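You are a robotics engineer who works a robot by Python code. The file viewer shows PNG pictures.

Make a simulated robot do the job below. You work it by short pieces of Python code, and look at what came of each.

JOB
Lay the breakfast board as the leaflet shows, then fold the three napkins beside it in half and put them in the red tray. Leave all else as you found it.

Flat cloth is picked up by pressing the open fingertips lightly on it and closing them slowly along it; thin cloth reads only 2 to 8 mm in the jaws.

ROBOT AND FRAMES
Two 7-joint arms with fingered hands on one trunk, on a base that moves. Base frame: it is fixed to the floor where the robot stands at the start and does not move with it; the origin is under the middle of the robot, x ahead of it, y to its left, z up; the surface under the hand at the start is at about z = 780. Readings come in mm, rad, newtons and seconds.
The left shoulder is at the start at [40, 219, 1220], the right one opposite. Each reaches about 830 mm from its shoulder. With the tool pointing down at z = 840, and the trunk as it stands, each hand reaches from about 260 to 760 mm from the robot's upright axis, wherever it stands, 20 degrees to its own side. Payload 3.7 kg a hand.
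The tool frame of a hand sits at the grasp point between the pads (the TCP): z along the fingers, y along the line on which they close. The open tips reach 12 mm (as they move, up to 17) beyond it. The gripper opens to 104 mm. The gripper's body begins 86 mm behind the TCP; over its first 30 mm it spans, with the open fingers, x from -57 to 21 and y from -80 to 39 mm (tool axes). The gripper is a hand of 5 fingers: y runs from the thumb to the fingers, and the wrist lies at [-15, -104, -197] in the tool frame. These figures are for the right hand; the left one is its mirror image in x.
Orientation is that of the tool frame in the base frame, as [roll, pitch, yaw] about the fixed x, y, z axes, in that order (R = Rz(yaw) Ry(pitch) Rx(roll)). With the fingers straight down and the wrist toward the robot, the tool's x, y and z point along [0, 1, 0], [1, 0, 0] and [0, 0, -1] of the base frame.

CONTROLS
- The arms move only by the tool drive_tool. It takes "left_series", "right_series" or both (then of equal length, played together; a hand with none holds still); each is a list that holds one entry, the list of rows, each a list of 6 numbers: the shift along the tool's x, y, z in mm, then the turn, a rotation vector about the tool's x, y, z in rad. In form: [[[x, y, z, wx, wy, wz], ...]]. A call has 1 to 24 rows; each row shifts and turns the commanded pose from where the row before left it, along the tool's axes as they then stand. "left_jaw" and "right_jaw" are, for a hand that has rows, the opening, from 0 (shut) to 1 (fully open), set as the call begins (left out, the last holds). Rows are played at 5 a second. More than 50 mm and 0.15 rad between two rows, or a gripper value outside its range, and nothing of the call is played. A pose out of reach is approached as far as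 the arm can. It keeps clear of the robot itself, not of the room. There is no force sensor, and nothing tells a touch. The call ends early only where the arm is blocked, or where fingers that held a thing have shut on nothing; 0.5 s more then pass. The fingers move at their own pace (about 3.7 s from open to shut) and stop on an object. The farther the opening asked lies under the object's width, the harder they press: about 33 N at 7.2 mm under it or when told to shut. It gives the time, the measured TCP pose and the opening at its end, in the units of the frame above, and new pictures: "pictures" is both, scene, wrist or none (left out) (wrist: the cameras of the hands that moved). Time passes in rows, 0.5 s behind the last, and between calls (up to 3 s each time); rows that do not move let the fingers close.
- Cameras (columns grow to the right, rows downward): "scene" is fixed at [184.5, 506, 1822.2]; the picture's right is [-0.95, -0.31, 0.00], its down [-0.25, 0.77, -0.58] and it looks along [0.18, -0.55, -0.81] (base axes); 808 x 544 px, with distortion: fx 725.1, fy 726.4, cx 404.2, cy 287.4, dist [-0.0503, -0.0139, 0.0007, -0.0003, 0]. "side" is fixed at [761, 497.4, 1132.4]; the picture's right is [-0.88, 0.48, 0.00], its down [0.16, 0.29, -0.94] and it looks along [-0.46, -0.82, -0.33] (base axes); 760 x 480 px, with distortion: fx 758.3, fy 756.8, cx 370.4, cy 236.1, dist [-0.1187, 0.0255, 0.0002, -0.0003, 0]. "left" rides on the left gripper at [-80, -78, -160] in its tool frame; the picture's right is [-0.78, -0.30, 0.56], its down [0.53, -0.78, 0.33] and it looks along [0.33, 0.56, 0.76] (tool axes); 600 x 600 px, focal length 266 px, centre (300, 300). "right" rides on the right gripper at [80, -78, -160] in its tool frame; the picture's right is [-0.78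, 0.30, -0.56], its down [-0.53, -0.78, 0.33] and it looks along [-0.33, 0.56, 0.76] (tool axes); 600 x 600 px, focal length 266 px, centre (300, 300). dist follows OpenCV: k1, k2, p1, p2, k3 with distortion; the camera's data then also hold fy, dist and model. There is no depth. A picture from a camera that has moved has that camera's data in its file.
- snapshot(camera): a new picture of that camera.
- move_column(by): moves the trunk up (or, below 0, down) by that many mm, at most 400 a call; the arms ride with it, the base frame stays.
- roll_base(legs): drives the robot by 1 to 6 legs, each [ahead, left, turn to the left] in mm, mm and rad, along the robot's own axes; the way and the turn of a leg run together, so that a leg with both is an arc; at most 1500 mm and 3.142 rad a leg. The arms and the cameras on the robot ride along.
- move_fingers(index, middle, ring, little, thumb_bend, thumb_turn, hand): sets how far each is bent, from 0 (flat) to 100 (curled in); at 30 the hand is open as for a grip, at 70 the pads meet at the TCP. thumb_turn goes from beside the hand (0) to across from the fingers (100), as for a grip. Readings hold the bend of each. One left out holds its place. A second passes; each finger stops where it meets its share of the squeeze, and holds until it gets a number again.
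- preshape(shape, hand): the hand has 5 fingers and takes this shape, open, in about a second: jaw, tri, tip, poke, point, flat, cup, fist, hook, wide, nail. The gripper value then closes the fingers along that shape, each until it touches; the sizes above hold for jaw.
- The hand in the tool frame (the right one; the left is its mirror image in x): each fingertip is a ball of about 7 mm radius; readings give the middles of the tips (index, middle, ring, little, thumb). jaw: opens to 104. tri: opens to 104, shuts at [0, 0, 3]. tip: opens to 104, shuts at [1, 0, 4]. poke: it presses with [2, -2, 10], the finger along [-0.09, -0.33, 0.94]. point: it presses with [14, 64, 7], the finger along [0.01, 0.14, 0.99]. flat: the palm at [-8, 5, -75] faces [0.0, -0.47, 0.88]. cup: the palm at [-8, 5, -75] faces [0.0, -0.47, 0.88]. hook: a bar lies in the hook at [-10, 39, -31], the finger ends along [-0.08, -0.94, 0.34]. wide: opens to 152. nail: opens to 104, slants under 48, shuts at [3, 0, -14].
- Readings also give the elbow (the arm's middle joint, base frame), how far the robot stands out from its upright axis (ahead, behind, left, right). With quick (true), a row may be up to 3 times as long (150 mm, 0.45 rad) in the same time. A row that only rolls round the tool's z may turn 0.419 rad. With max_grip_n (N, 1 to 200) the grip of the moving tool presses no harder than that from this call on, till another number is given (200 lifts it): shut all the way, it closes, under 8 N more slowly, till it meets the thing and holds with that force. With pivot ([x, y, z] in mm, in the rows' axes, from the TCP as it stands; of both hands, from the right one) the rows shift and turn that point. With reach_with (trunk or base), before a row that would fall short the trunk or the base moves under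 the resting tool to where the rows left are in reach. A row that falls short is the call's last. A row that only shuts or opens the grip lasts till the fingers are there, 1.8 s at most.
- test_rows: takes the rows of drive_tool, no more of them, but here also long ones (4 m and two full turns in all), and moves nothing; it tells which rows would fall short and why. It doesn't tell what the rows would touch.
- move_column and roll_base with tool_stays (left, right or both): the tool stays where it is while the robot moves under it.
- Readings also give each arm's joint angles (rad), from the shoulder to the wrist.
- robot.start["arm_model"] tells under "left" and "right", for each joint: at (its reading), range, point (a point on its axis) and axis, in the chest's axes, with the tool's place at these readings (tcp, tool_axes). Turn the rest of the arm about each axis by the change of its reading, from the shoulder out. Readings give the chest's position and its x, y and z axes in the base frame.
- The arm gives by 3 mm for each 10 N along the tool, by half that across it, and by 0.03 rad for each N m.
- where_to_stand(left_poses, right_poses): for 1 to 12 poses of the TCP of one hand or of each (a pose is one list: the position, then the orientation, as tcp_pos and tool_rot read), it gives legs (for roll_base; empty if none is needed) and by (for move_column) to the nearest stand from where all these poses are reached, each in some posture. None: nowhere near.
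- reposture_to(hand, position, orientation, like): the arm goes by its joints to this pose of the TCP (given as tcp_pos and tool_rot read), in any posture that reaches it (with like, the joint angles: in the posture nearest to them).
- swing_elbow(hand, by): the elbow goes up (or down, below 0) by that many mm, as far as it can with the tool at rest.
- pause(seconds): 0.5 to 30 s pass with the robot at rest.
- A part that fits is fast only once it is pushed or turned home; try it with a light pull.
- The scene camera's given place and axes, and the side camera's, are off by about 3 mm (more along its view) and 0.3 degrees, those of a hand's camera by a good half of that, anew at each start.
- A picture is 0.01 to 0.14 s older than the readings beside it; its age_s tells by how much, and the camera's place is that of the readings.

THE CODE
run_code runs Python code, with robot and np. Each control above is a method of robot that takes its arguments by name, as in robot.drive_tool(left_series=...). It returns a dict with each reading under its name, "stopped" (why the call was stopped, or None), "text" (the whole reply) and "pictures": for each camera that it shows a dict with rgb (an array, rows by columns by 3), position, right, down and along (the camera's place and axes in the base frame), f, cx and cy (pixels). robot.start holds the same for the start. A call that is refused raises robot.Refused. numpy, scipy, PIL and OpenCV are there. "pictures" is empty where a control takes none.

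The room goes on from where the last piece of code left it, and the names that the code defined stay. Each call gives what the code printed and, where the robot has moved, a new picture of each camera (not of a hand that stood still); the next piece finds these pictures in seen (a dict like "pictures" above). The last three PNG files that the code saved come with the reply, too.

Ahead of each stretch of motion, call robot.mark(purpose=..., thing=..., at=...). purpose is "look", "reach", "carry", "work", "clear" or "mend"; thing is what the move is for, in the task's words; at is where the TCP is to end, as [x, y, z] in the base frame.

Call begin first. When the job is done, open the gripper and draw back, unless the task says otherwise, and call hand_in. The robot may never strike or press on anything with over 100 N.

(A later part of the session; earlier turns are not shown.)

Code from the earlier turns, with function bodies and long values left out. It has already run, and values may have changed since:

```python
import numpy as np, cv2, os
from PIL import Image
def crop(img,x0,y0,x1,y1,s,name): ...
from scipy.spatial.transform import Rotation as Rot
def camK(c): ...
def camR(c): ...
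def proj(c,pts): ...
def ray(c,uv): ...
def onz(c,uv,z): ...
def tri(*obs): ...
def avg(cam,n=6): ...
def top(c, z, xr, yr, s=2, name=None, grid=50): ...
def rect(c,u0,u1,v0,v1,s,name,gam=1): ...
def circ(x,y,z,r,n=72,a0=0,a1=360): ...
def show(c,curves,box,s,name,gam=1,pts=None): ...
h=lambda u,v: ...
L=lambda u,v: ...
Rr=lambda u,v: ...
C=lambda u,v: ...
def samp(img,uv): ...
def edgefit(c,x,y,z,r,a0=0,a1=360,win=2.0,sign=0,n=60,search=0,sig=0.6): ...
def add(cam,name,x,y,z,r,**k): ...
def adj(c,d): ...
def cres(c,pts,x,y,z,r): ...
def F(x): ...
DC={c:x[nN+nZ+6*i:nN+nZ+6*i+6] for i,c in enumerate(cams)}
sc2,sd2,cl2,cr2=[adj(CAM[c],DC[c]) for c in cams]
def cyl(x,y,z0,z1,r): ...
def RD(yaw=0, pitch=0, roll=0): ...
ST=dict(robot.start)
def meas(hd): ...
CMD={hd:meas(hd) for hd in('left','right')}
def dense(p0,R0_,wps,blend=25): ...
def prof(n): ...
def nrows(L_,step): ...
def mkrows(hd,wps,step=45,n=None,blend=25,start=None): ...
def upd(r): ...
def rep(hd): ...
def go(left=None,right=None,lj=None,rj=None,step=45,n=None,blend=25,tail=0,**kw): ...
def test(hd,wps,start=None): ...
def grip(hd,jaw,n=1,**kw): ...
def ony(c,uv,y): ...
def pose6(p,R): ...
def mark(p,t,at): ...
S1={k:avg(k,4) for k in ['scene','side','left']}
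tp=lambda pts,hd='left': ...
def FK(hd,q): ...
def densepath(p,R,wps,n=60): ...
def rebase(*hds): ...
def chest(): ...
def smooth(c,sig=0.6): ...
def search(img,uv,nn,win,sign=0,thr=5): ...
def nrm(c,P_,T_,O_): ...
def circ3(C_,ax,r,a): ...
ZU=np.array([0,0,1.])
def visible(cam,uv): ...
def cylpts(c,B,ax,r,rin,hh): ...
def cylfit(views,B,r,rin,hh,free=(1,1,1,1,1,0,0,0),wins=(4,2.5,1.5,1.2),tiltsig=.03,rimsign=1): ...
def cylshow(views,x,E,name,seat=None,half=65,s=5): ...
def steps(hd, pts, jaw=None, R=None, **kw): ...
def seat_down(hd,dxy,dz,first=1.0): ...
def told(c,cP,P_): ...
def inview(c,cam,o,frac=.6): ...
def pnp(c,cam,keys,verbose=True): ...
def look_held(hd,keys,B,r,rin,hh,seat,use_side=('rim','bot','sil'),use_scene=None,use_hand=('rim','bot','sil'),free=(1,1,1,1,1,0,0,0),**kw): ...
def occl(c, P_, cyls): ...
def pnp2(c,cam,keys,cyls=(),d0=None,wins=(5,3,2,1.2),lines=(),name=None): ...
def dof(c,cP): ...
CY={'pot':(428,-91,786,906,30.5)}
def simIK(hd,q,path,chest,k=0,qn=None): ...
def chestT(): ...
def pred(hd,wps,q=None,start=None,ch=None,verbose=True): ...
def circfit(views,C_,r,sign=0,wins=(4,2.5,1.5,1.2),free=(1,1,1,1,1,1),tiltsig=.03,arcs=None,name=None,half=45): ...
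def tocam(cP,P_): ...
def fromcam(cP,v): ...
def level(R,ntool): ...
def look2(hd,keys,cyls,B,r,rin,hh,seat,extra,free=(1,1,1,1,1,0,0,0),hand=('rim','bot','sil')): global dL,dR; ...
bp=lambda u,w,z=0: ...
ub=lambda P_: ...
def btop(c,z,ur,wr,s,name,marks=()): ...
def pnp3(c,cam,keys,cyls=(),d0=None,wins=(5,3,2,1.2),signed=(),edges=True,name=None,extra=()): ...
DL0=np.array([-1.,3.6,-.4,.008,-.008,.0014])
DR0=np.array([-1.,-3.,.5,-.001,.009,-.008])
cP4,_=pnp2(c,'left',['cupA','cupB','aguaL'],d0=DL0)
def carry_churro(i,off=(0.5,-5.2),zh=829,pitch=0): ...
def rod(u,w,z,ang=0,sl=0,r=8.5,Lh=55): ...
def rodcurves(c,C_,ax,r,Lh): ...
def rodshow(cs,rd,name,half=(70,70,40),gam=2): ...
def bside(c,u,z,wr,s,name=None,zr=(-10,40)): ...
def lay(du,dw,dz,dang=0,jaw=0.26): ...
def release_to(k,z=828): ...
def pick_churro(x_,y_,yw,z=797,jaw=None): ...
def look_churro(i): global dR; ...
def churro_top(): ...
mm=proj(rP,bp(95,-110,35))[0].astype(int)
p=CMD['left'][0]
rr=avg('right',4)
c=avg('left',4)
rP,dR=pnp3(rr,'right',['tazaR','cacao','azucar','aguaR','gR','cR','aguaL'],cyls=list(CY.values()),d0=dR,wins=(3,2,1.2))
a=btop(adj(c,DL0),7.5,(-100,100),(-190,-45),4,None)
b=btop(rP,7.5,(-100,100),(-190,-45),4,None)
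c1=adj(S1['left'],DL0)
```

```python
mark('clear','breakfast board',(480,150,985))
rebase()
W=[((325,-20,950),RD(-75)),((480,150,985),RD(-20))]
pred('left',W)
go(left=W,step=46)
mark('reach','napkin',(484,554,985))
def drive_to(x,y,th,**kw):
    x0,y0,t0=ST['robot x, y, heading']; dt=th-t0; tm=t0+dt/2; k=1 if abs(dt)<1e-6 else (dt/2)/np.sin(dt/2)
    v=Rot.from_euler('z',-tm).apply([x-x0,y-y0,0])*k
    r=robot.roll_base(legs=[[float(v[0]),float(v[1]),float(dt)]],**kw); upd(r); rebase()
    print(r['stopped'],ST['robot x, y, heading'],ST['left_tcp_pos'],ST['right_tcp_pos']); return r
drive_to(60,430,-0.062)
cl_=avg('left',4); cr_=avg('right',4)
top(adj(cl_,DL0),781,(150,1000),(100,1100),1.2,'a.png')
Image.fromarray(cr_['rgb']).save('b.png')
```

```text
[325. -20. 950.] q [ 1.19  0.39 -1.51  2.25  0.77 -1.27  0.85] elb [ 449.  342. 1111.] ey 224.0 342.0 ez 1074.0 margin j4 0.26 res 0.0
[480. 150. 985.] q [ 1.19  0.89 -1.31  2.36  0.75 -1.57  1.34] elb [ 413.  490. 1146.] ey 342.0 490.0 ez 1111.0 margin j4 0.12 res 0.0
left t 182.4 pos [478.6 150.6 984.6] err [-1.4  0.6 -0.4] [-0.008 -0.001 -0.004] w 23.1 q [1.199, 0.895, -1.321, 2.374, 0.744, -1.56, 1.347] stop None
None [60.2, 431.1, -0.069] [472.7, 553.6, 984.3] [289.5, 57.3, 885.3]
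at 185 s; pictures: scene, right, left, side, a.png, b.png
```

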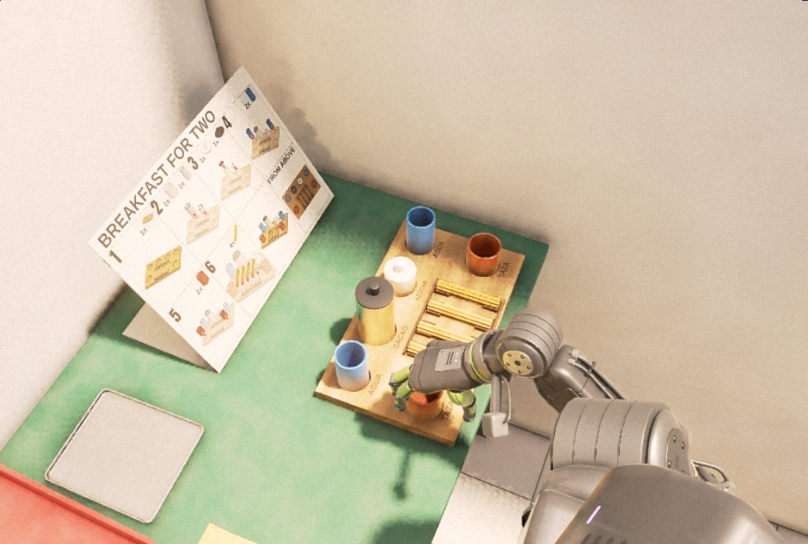

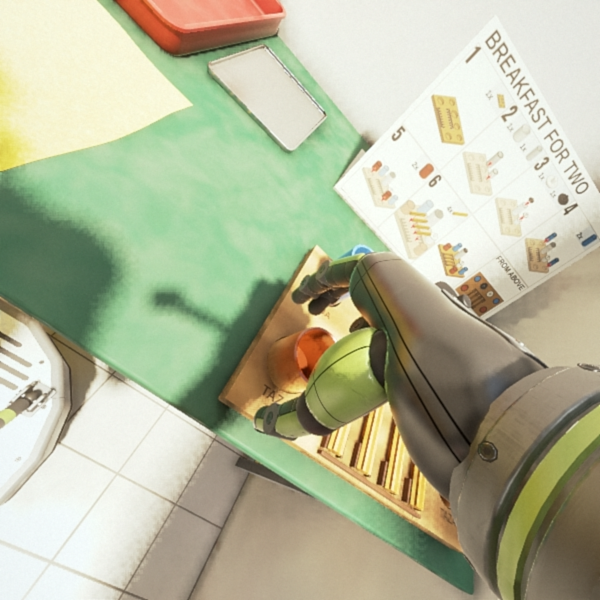

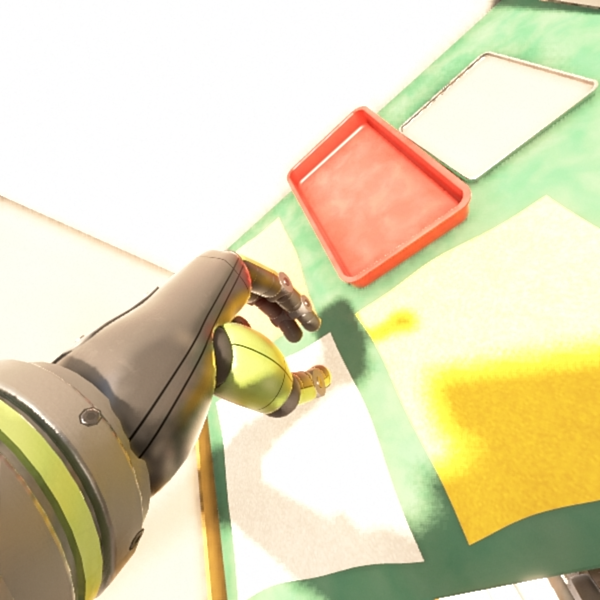

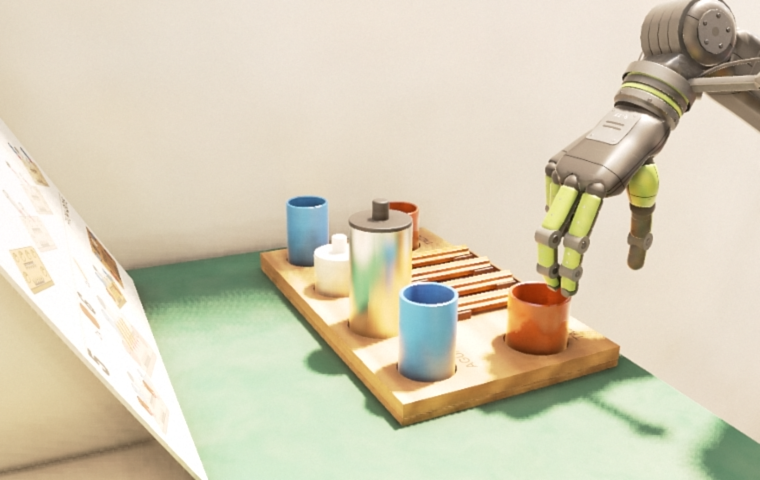

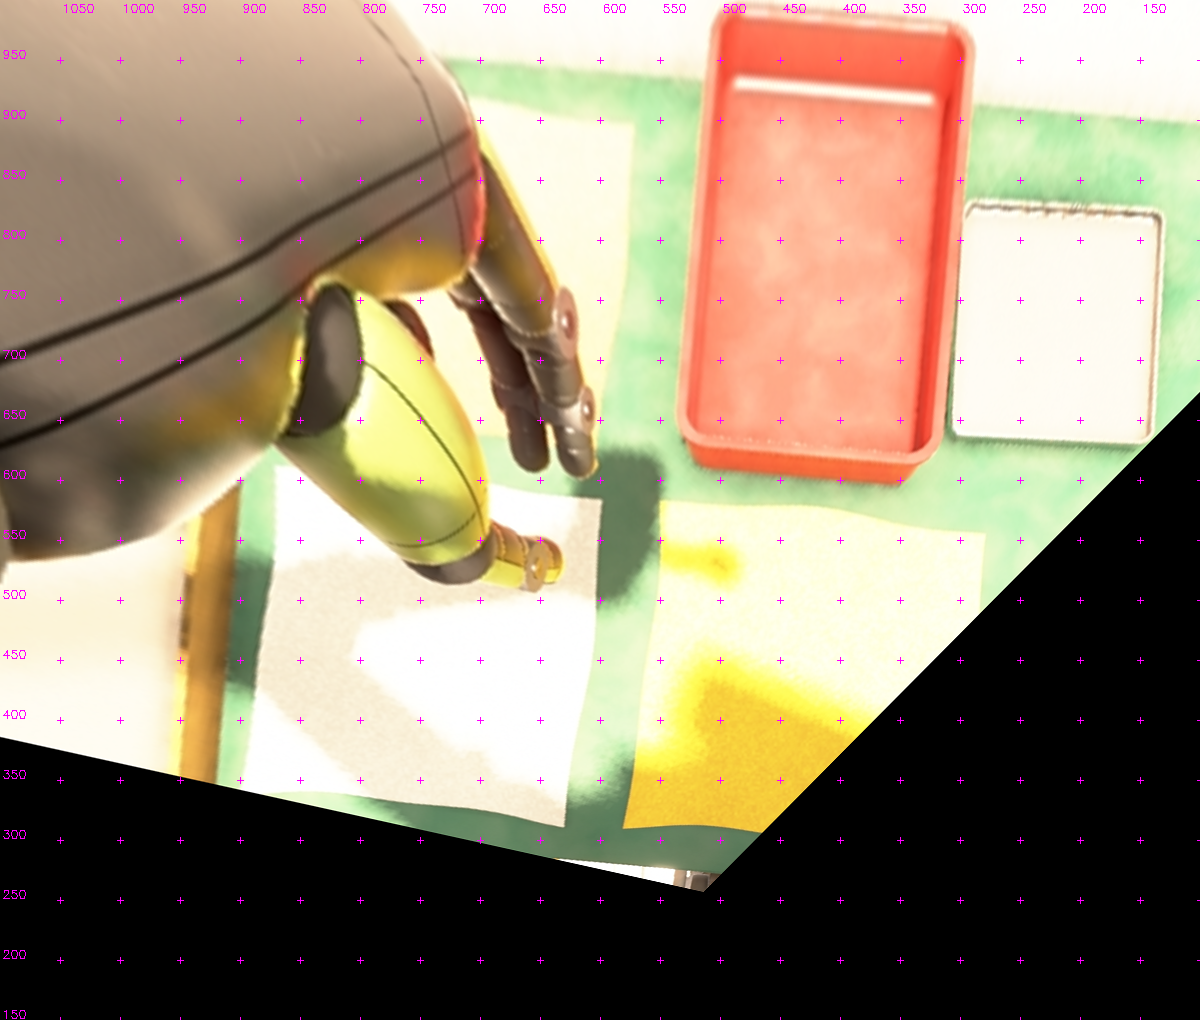

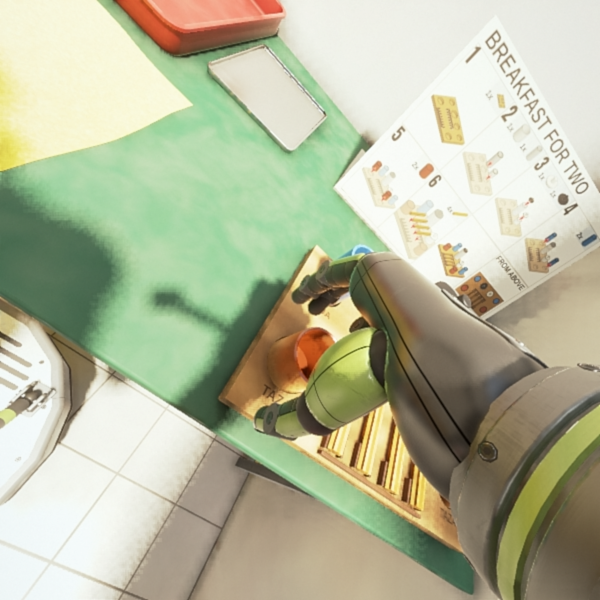

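```python
c=adj(cl_,DL0); print(c['position'],ST['left_elbow'],ST['left_joint angles'],ST['stands out'])
# back wall plane through the table's far edge
E0=onz(c,[(228,248),(490,12)],781); print('far edge',E0.round())
nw=np.cross(E0[1]-E0[0],ZU); nw/=np.linalg.norm(nw)
for uv in[(0,197),(170,274)]:
    r_=ray(c,[uv])[0]; print('corner',(c['position']+r_*((E0[0]-c['position'])@nw)/(r_@nw)).round())
for z in(0,80,400,781): print(z,onz(c,[(199,440),(210,598),(209,420),(225,598)],z).round().tolist())
g_=(255*(cl_['rgb']/255.)**3).astype(np.uint8)
crop(g_,0,150,330,600,2.6,'a.png'); crop(cl_['rgb'],270,80,500,300,4.5,'b.png')
cR_,_=pnp3(cr_,'right',['tazaL','cL'],cyls=list(CY.values()),d0=DR0,wins=(8,5,3,2,1.2))
crop(cr_['rgb'],100,0,340,160,4.5,'c.png')
```

```text
[ 385.8  486.  1144.1] [332.0, 868.0, 1147.0] [1.201, 0.888, -1.323, 2.374, 0.74, -1.573, 1.354] [460.0, 300.0, 520.0, 430.0]
far edge [[950. 726. 781.]
 [890.  65. 781.]]
corner [ 964.  876. 1148.]
corner [964. 880. 838.]
0 [[960.0, 1887.0, 0.0], [291.0, 1962.0, 0.0], [1027.0, 1777.0, 0.0], [269.0, 1865.0, 0.0]]
80 [[920.0, 1789.0, 80.0], [298.0, 1859.0, 80.0], [982.0, 1686.0, 80.0], [278.0, 1768.0, 80.0]]
400 [[759.0, 1397.0, 400.0], [324.0, 1446.0, 400.0], [803.0, 1325.0, 400.0], [310.0, 1383.0, 400.0]]
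781 [[568.0, 931.0, 781.0], [356.0, 954.0, 781.0], [589.0, 896.0, 781.0], [349.0, 924.0, 781.0]]
pnp3 [-6.  -8.3  1. ] [0.86 0.02 1.65] n 47 med 0.29
at 185 s; pictures: a.png, b.png, c.png
```

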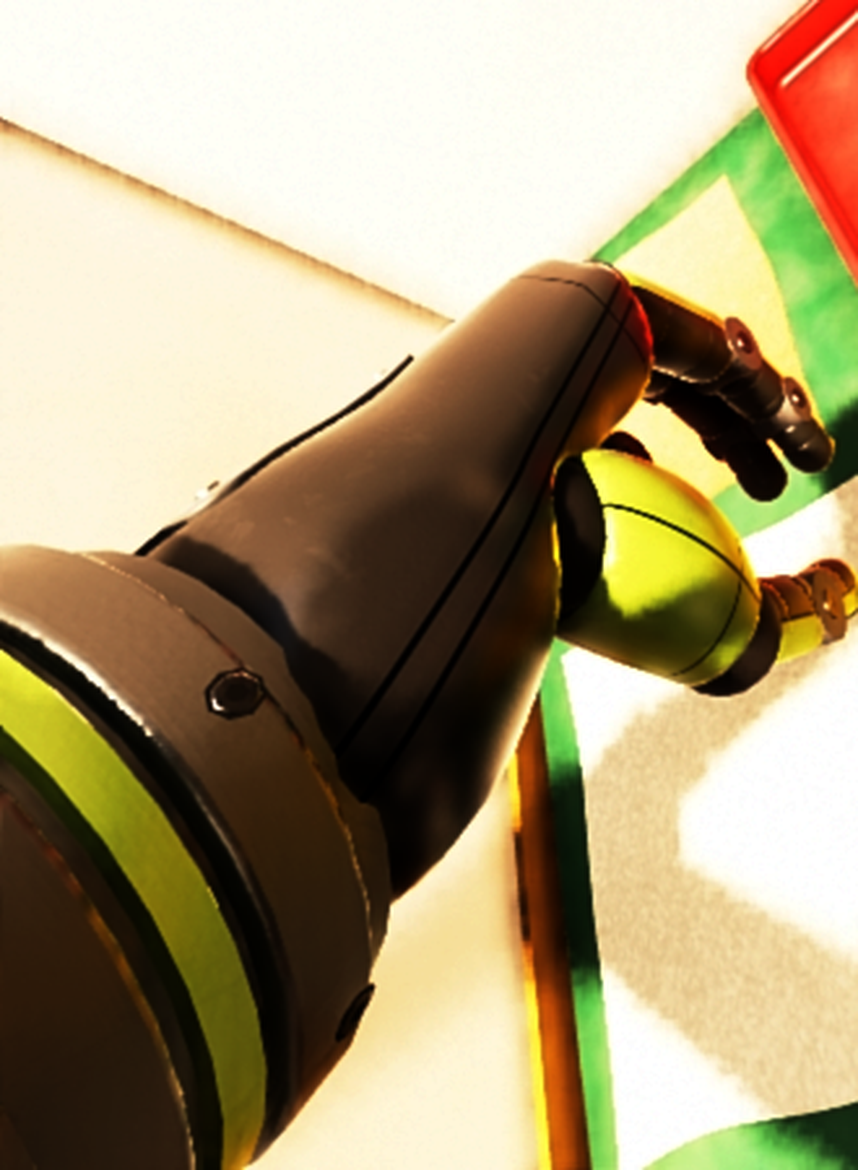

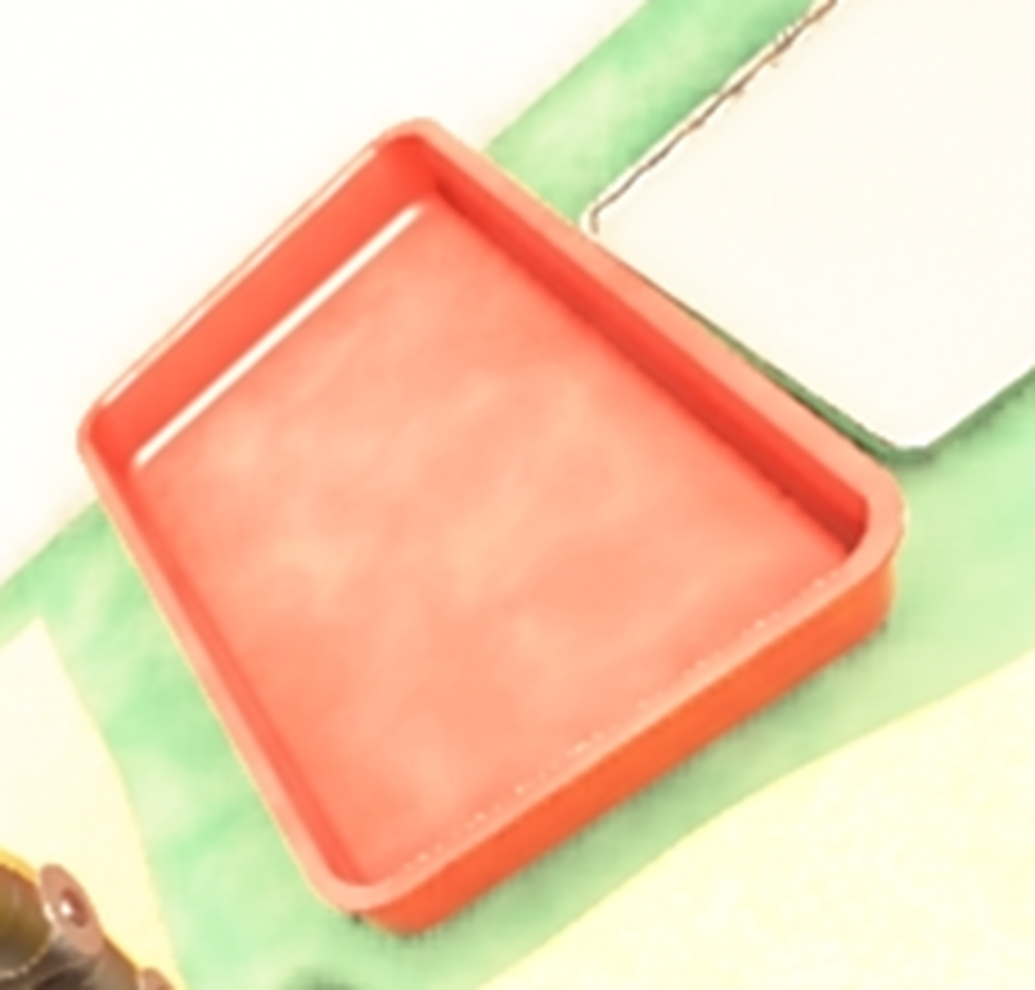

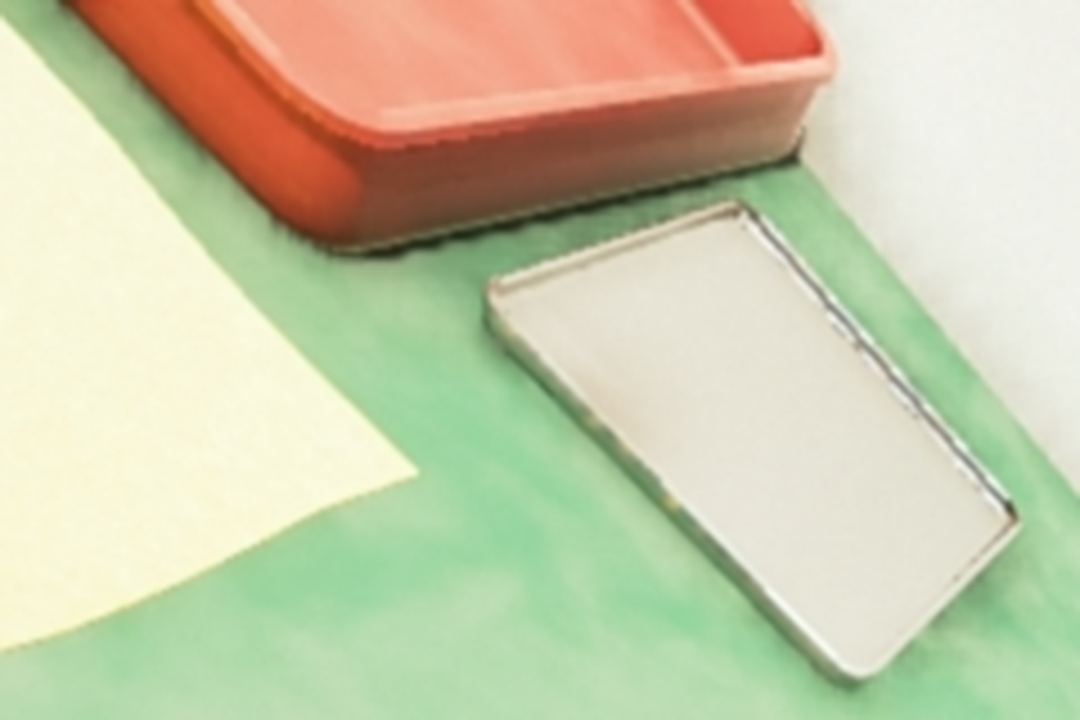

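```python
def swing_sim(hd,q,dz):
    q=np.array(q,float); p0,R0_,pts,ax=FK(hd,q); z0=pts[3][2]
    for it in range(400):
        p,R,pts,ax=FK(hd,q); rem=z0+dz-pts[3][2]
        if abs(rem)<1: break
        J=np.r_[np.cross(ax,(p-pts)/1000).T,ax.T]; nv=np.linalg.svd(J)[2][-1]
        g=(FK(hd,q+1e-4*nv)[2][3][2]-pts[3][2])/1e-4
        e=np.r_[(p0-p)/1000,Rot.from_matrix(R0_@R.T).as_rotvec()]
        q=q+np.linalg.pinv(J)@e+nv*np.clip(rem/g,-.02,.02)
    return q
def stand(x,y,th,z=1219.4): return (np.array([x,y,z]),Rot.from_euler('z',th).as_matrix())
def ride(pose,ch0,ch1):
    T=ch1[1]@Rot.from_matrix(ch0[1]).as_matrix().T; return (ch1[0]+T@(pose[0]-ch0[0]),T@pose[1])
# lean>0: the hand's body leans to its index side
def RL(yaw,lean=0,pitch=0): return RD(yaw,pitch,lean)
def RR(yaw,lean=0,pitch=0): return RD(yaw,pitch,-lean)
ch0=chestT()
for dz in(-100,-140):
    q=swing_sim('left',ST['left_joint angles'],dz); print('swing',dz,q.round(2),(ch0[1]@FK('left',q)[2][3]+ch0[0]).round())
    q,st=pred('left',[((400,480,900),RL(-70,5)),((322,442,835),RL(-96,10))],q=q)
q,st=pred('right',[((380,250,930),RR(40,15)),((544,418,835),RR(84,30))])
chT=stand(220,430,.22); chP=stand(90,430,.22)
for hd,W1,W2 in[('left',[((322,442,835),RL(-96,10)),((322,442,792),None),((322,442,960),None)],[((651,500,960),RL(-94,10)),((651,385,800),None)]),
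              ('right',[((544,418,835),RR(84,30)),((544,418,792),None),((544,418,960),None)],[((875,482,960),RR(86,30)),((875,367,800),None)])]:
    print(hd); q=swing_sim('left',ST['left_joint angles'],-140) if hd=='left' else ST['right_joint angles']
    q,st=pred(hd,W1,q=q,start=ride(meas(hd),ch0,chP),ch=chP)
    q,st=pred(hd,W2,q=q,start=ride(st,chP,chT),ch=chT)
```

```text
swing -100 [ 0.75  0.71 -0.81  2.37  0.58 -1.81  1.05] [ 306.  834. 1047.]
[400. 480. 900.] q [ 0.68  0.8  -1.08  2.3   0.84 -1.16  0.11] elb [ 281.  854. 1044.] ey 833.0 859.0 ez 1044.0 margin j4 0.12 res 0.0
[322. 442. 835.] q [ 0.59  0.73 -1.31  2.28  0.74 -1.01 -0.27] elb [ 269.  838. 1016.] ey 838.0 854.0 ez 1016.0 margin j4 0.21 res 0.0
swing -140 [ 0.61  0.58 -0.64  2.37  0.48 -1.9   0.89] [ 292.  803. 1007.]
[400. 480. 900.] q [ 0.51  0.72 -0.88  2.3   0.82 -1.27 -0.  ] elb [ 259.  838. 1009.] ey 803.0 839.0 ez 1005.0 margin j6 0.11 res 0.0
[322. 442. 835.] q [ 0.42  0.69 -1.13  2.28  0.75 -1.11 -0.39] elb [239. 829. 989.] ey 829.0 838.0 ez 989.0 margin j4 0.21 res 0.0
[380. 250. 930.] q [ 1.57  1.03 -2.09  2.48  0.44 -1.03  0.97] elb [ 246.  -62. 1211.] ey -82.0 138.0 ez 923.0 margin j4 0.03 res 33.0
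[544. 418. 835.] q [ 1.56  0.31 -2.28  1.71  0.2  -0.37  0.81] elb [ 386.  109. 1204.] ey -56.0 109.0 ez 1204.0 margin j4 0.03 res 22.2
left
[322. 442. 835.] q [ 0.59  0.49 -1.33  2.18  0.84 -1.14 -0.49] elb [212. 819. 983.] ey 819.0 863.0 ez 983.0 margin j4 0.07 res 0.0
[322. 442. 792.] q [ 0.54  0.5  -1.37  2.07  0.8  -1.03 -0.57] elb [198. 817. 975.] ey 817.0 819.0 ez 975.0 margin j4 0.33 res 0.0
[322. 442. 960.] q [ 0.82  0.4  -1.16  2.38  1.07 -1.42 -0.25] elb [ 275.  805. 1021.] ey 805.0 819.0 ez 975.0 margin j4 0.13 res 0.0
[651. 500. 960.] q [ 1.    0.36 -1.    1.68  1.39 -1.35 -0.82] elb [ 443.  803. 1065.] ey 803.0 817.0 ez 1021.0 margin j4 0.13 res 0.0
[651. 385. 800.] q [ 0.8   0.06 -1.21  1.3   1.14 -1.04 -0.94] elb [ 437.  704. 1004.] ey 704.0 803.0 ez 1004.0 margin j2 0.46 res 0.0
right
[544. 418. 835.] q [ 0.06  0.28 -0.34  2.03  0.47 -1.18 -0.96] elb [229. 154. 915.] ey 104.0 154.0 ez 915.0 margin j4 0.05 res 0.0
[544. 418. 792.] q [ 0.02  0.28 -0.35  1.92  0.46 -1.05 -1.02] elb [216. 153. 913.] ey 153.0 154.0 ez 913.0 margin j4 0.48 res 0.0
[544. 418. 960.] q [ 0.3   0.26 -0.3   2.25  0.54 -1.6  -0.8 ] elb [300. 176. 932.] ey 153.0 176.0 ez 913.0 margin j4 0.27 res 0.0
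[875. 482. 960.] q [ 0.82  0.1  -0.32  1.3   0.63 -1.3  -1.11] elb [ 549.  252. 1018.] ey 176.0 252.0 ez 932.0 margin j4 0.27 res 0.0
[875. 367. 800.] q [ 0.57  0.26 -0.22  1.13  0.85 -1.02 -1.51] elb [500. 189. 972.] ey 189.0 252.0 ez 972.0 margin j2 0.51 res 0.0
at 185 s; pictures: none, as the robot has not moved
```

```python
p0=meas('left')[0].copy()
r=robot.swing_elbow(hand='left',by=-115); upd(r); print(r['stopped'],ST['left_elbow'],ST['left_joint angles'],meas('left')[0]-p0,ST['stands out'])
rebase(); ch0=chestT(); chP=stand(85,400,.22)
def pred_stay(hd,ch1,n=6):
    ch0=chestT(); p,R=meas(hd); q=ST[hd+'_joint angles']; t0=np.arctan2(ch0[1][1,0],ch0[1][0,0]); t1=np.arctan2(ch1[1][1,0],ch1[1][0,0]); E=[]
    for s_ in np.linspace(0,1,n+1)[1:]:
        cp=ch0[0]+(ch1[0]-ch0[0])*s_; cR=Rot.from_euler('z',t0+(t1-t0)*s_).as_matrix()
        o=simIK(hd,q,[(cR.T@(p-cp),cR.T@R)]*2,np.zeros(3)); q=o[-1][0]; E.append((cR@o[-1][1]+cp).round())
    print('stay',hd,np.array(E).tolist(),q.round(2)); return q
q=pred_stay('left',chP)
pred('left',[((400,480,900),RL(-70,5)),((322,442,835),RL(-96,10))],q=q,ch=chP)
pred('right',[((480,300,900),RR(55,20)),((544,418,835),RR(84,30))],start=ride(meas('right'),ch0,chP),ch=chP);
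```

```text
None [304.0, 828.0, 1038.1] [0.719, 0.691, -0.773, 2.374, 0.571, -1.829, 1.021] [ 0.  -0.7 -0.1] [460.0, 300.0, 490.0, 430.0]
stay left [[296.0, 824.0, 1036.0], [288.0, 821.0, 1035.0], [280.0, 818.0, 1034.0], [272.0, 814.0, 1034.0], [263.0, 810.0, 1034.0], [255.0, 806.0, 1033.0]] [ 0.81  0.5  -0.9   2.24  0.59 -1.74  0.86]
[400. 480. 900.] q [ 0.75  0.61 -1.14  2.19  0.96 -1.2  -0.12] elb [ 225.  827. 1029.] ey 806.0 830.0 ez 1029.0 margin j4 0.24 res 0.0
[322. 442. 835.] q [ 0.66  0.6  -1.36  2.2   0.92 -1.06 -0.53] elb [ 205.  819. 1007.] ey 819.0 827.0 ez 1007.0 margin j4 0.30 res 0.0
[480. 300. 900.] q [-0.07  0.34 -0.19  2.44  0.3  -1.54 -0.4 ] elb [191.  95. 919.] ey 73.0 95.0 ez 919.0 margin j4 0.03 res 11.6
[544. 418. 835.] q [ 0.16  0.31 -0.49  1.98  0.42 -1.14 -0.82] elb [254. 122. 922.] ey 95.0 122.0 ez 919.0 margin j4 0.08 res 0.0
at 186 s; pictures: scene, side
```

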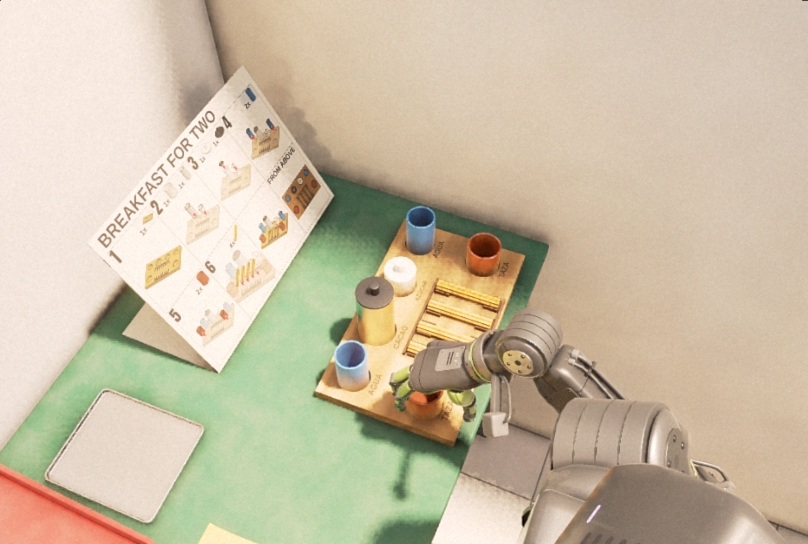

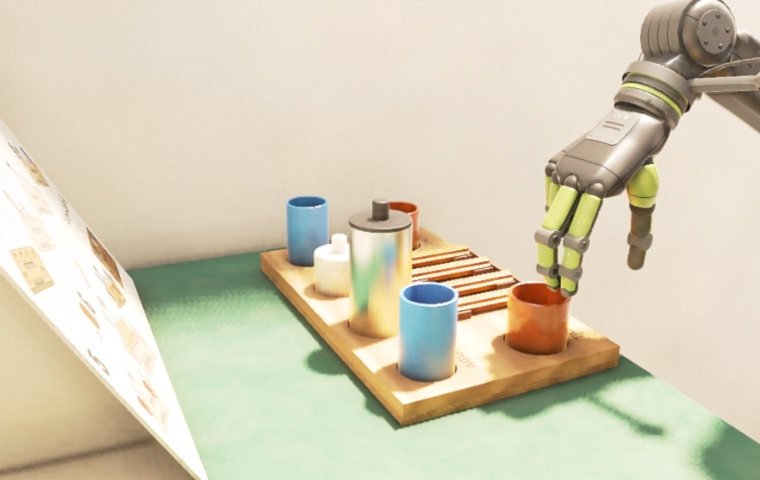

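```python
mark('reach','yellow napkin',(544,418,792))
drive_to(85,400,0.22,tool_stays='left'); print(ST['left_elbow'],ST['right_elbow'])
r=robot.preshape(shape='tip',hand='right'); upd(r); rebase()
WR=[((520,230,885),RR(45,12)),((544,400,865),RR(80,28)),((544,418,840),RR(84,30))]
pred('right',WR); test('right',WR)
go(right=WR,rj=0.42,step=42); print(ST['right_fingertips'],ST['right_elbow'])
cr_=avg('right',4); cl_=avg('left',4)
top(adj(cr_,DR0),782,(250,1000),(150,1050),1.3,'a.png')
top(adj(cl_,DL0),782,(250,1000),(150,1050),1.3,'b.png');
```

```text
None [84.2, 401.2, 0.223] [474.0, 550.1, 984.1] [410.9, 103.7, 884.4]
[260.0, 804.1, 1031.9] [53.9, 73.9, 951.0]
[520. 230. 885.] q [-0.07  0.39  0.09  2.28  0.53 -1.51 -0.4 ] elb [199.  76. 926.] ey 66.0 76.0 ez 926.0 margin j4 0.06 res 0.0
[544. 400. 865.] q [ 0.16  0.3  -0.41  2.07  0.42 -1.29 -0.76] elb [257. 126. 921.] ey 76.0 126.0 ez 920.0 margin j4 0.23 res 0.0
[544. 418. 840.] q [ 0.15  0.29 -0.46  2.    0.42 -1.17 -0.84] elb [252. 128. 919.] ey 126.0 128.0 ez 919.0 margin j4 0.44 res 0.0
every row is in reach
right fingertips at the last pose, as now bent (base frame): [[551.0, 477.0, 838.0], [529.0, 417.0, 883.0], [537.0, 413.0, 901.0], [544.0, 410.0, 911.0], [539.0, 360.0, 839.0]]
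right t 193.2 pos [544.  419.2 839.7] err [ 0.   1.2 -0.3] [-0.002  0.004  0.002] w 44.5 q [0.154, 0.3, -0.473, 2.005, 0.415, -1.18, -0.824] stop None
[[-0.2, 27.9, 4.5], [-9.2, -3.9, -47.8], [-24.7, -6.3, -54.0], [-36.4, -7.4, -61.0], [0.3, -29.6, 3.2]] [253.9, 126.9, 919.8]
at 193 s; pictures: scene, right, side, a.png, b.png
```

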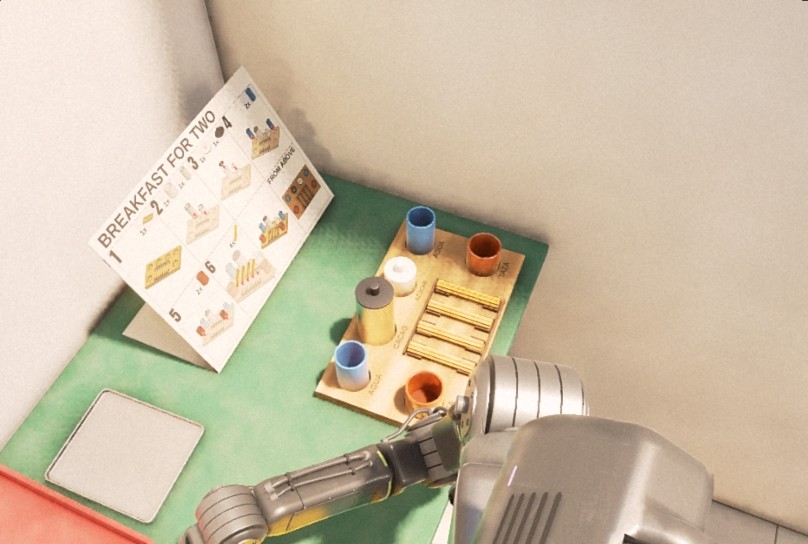

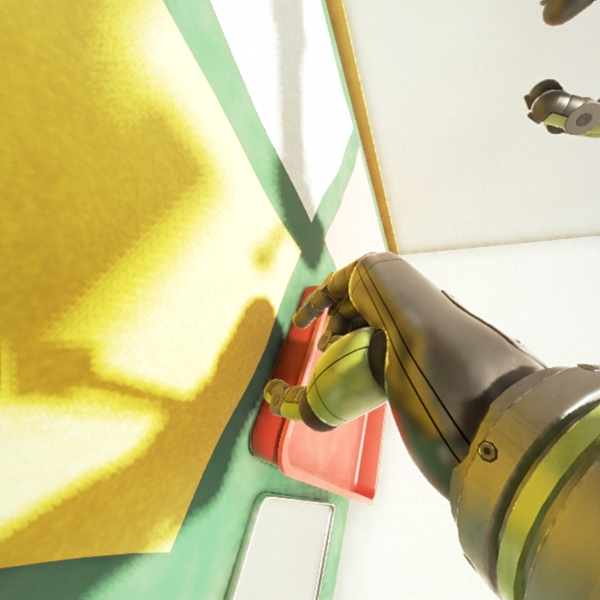

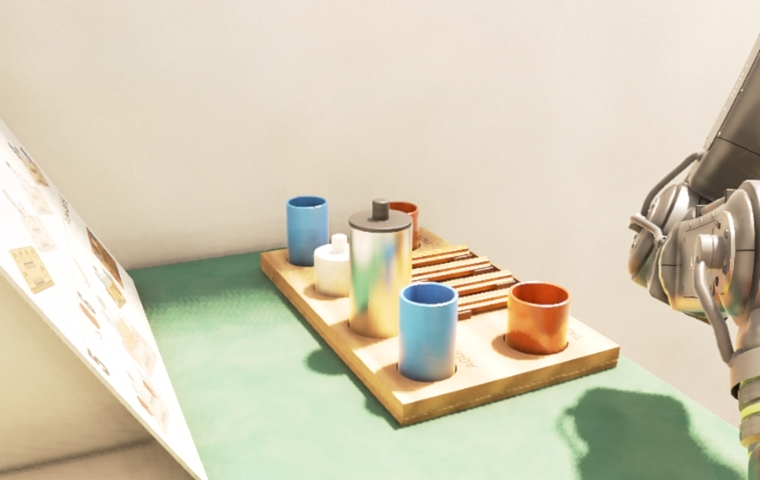

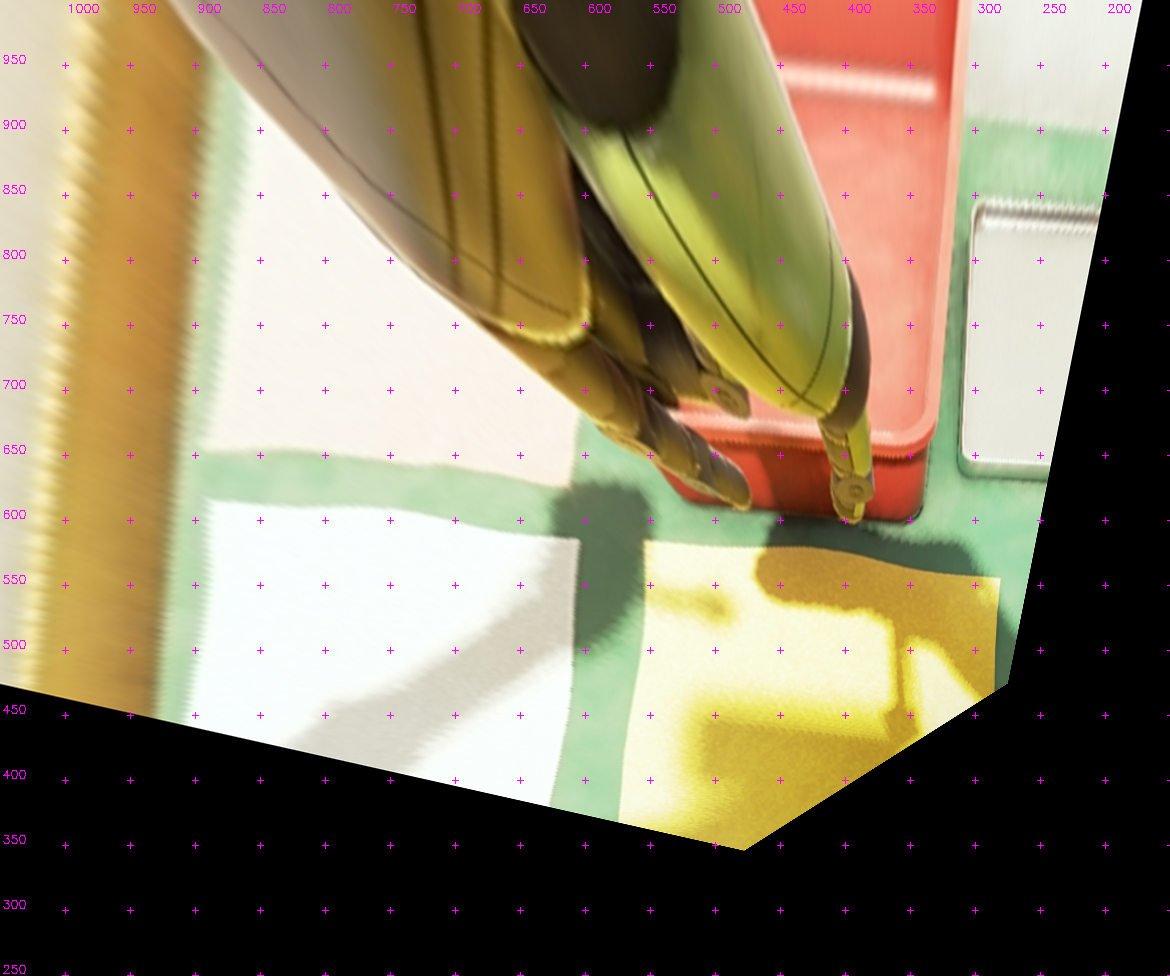

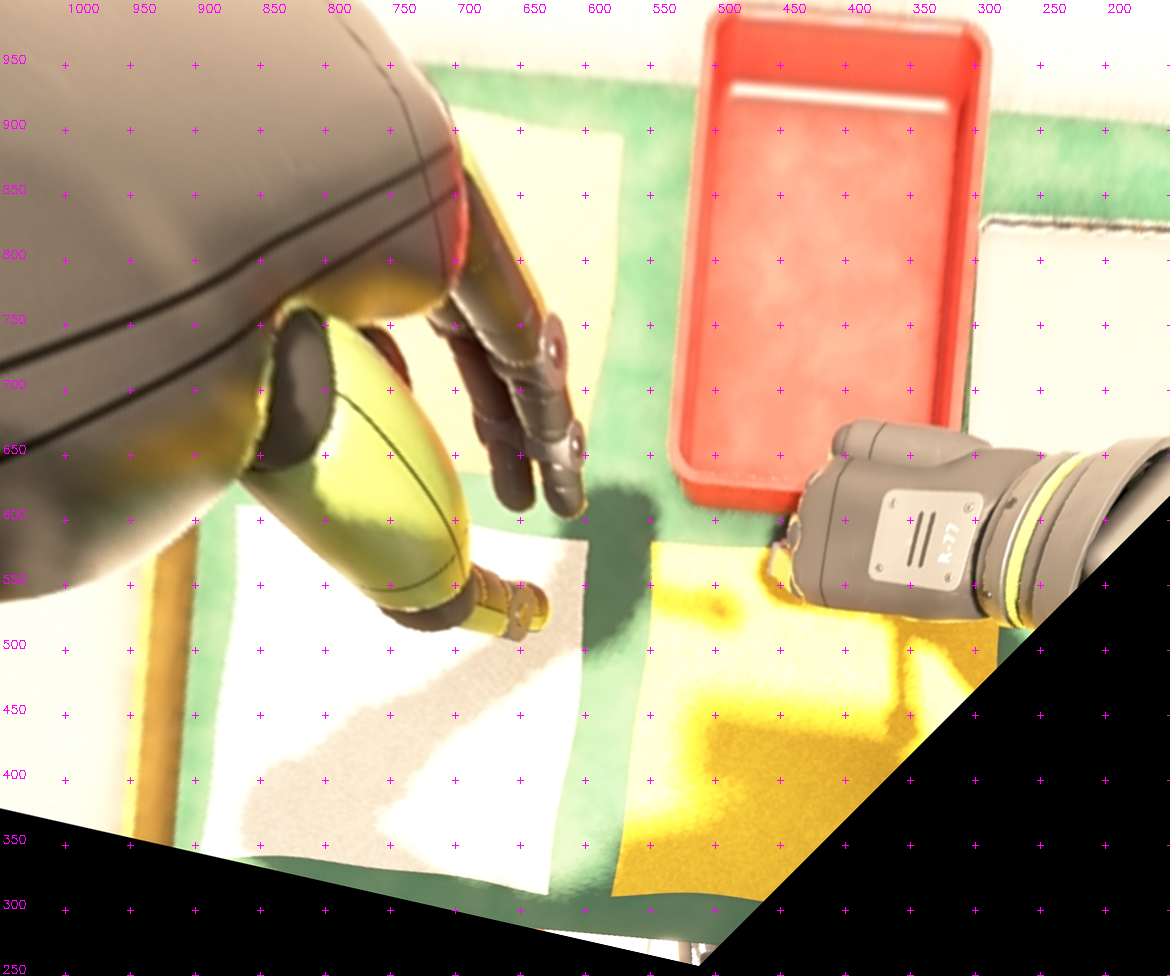

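```python
mark('reach','yellow napkin',(327,442,792))
r=robot.preshape(shape='tip',hand='left'); upd(r); rebase()
WL=[((400,485,900),RL(-65,5)),((327,442,850),RL(-96,10)),((327,442,830),RL(-96,10))]
pred('left',WL); test('left',WL)
go(left=WL,lj=0.42,step=42); print(ST['left_fingertips'],ST['left_elbow'])
cr_=avg('right',4); cl_=avg('left',4)
top(cl_,782,(250,650),(230,630),2.5,'a.png'); top(cr_,782,(250,650),(230,630),2.5,'b.png');
```

```text
[400. 485. 900.] q [ 0.73  0.62 -1.13  2.23  0.89 -1.22 -0.02] elb [ 221.  830. 1024.] ey 804.0 831.0 ez 1024.0 margin j4 0.23 res 0.0
[327. 442. 850.] q [ 0.69  0.6  -1.35  2.23  0.95 -1.09 -0.49] elb [ 216.  821. 1011.] ey 821.0 830.0 ez 1011.0 margin j4 0.27 res 0.0
[327. 442. 830.] q [ 0.66  0.6  -1.37  2.18  0.92 -1.04 -0.53] elb [ 209.  819. 1006.] ey 819.0 821.0 ez 1006.0 margin j4 0.28 res 0.0
every row is in reach
left fingertips at the last pose, as now bent (base frame): [[320.0, 384.0, 828.0], [329.0, 446.0, 874.0], [342.0, 447.0, 890.0], [352.0, 447.0, 897.0], [333.0, 501.0, 828.0]]
left t 197.7 pos [327.4 441.3 830. ] err [ 0.4 -0.7  0. ] [ 0.003 -0.002  0.001] w 44.5 q [0.656, 0.595, -1.363, 2.189, 0.913, -1.052, -0.527] stop None
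[[-0.4, 28.7, 4.4], [10.2, -3.8, -46.6], [25.0, -7.2, -54.9], [36.3, -8.2, -62.0], [0.5, -29.5, 3.0]] [208.3, 817.9, 1005.2]
at 198 s; pictures: scene, left, side, a.png, b.png
```

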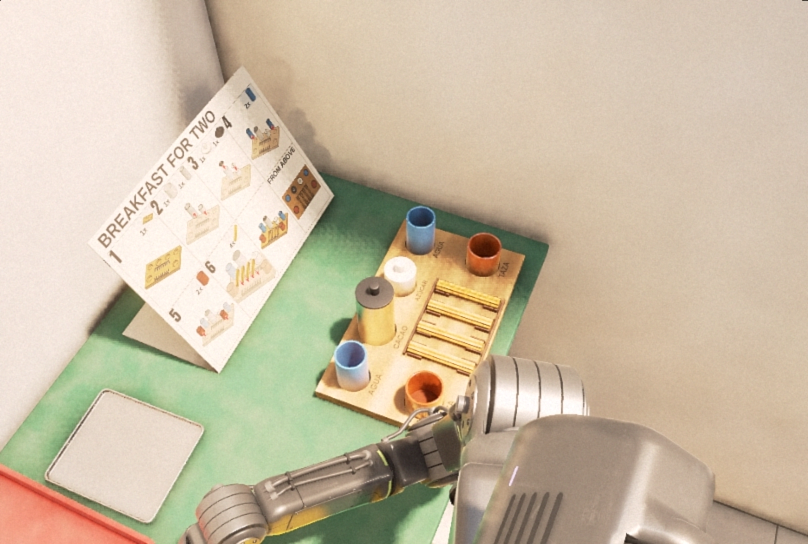

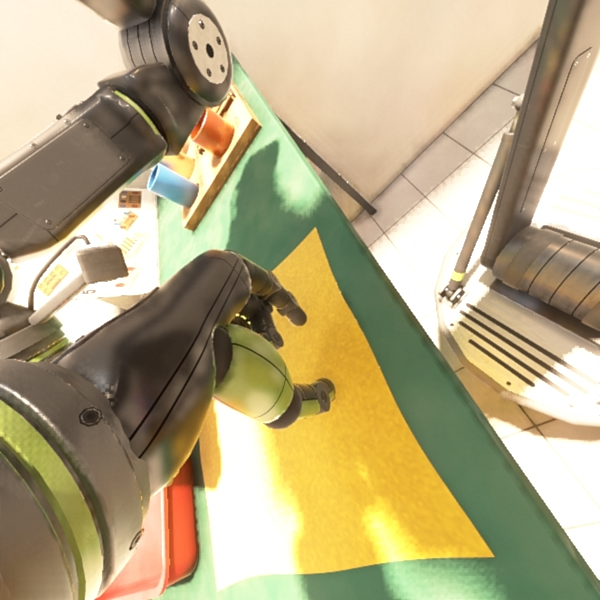

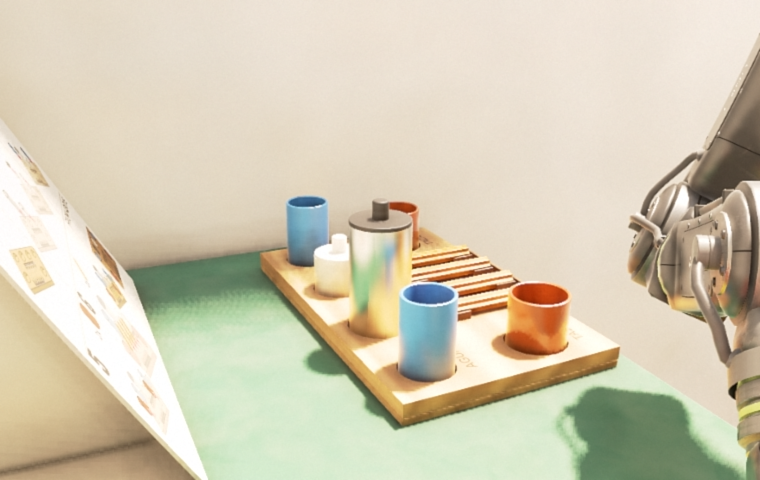

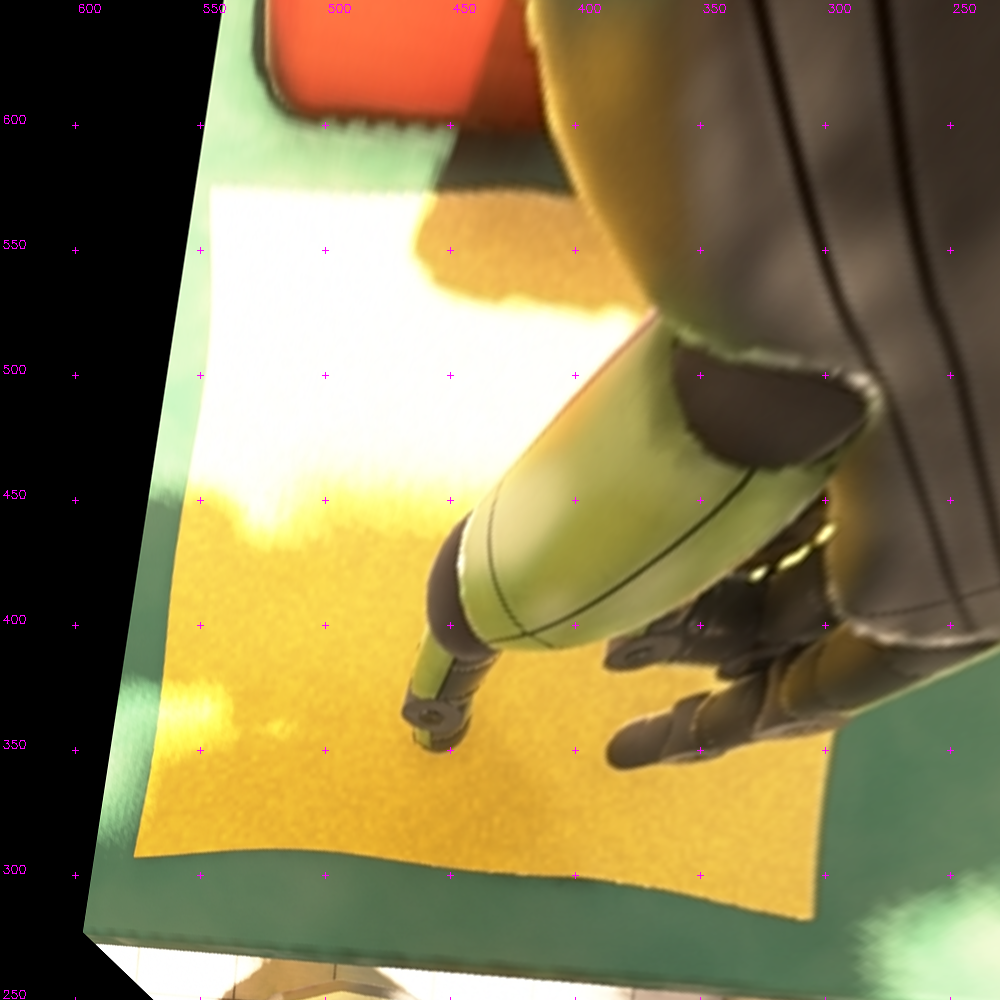

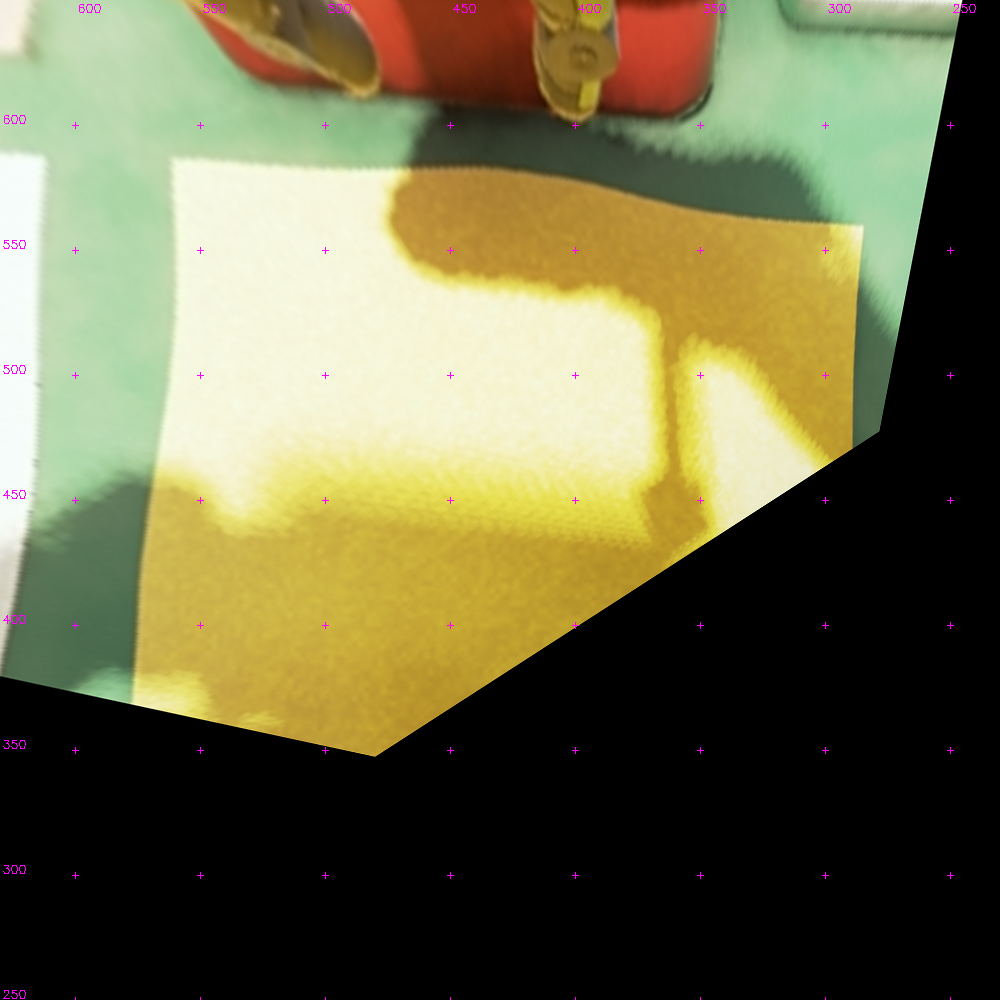

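```python
import inspect
print(ST.keys())
cl=avg('left',2); cr=avg('right',2)
from PIL import Image
Image.fromarray(np.hstack([cl['rgb'],cr['rgb']]).astype(np.uint8)).save('a.png')
print(meas('left')[0], meas('right')[0])
```

```text
dict_keys(['stopped', 'text', 'time', 'left_tcp_pos', 'left_tool_rot', 'left_width', 'left_shape', 'left_bend', 'left_fingertips', 'left_joint angles', 'left_elbow', 'right_tcp_pos', 'right_tool_rot', 'right_width', 'right_shape', 'right_bend', 'right_fingertips', 'right_joint angles', 'right_elbow', 'trunk travel left (down, up)', 'robot x, y, heading', 'stands out', 'chest position', 'chest axes', 'pictures', 'arm_model', "left joints allow a turn about the tool's z of", "right joints allow a turn about the tool's z of"])
[327.4 441.3 830. ] [544.  418.7 839.8]
at 198 s; pictures: a.png
```

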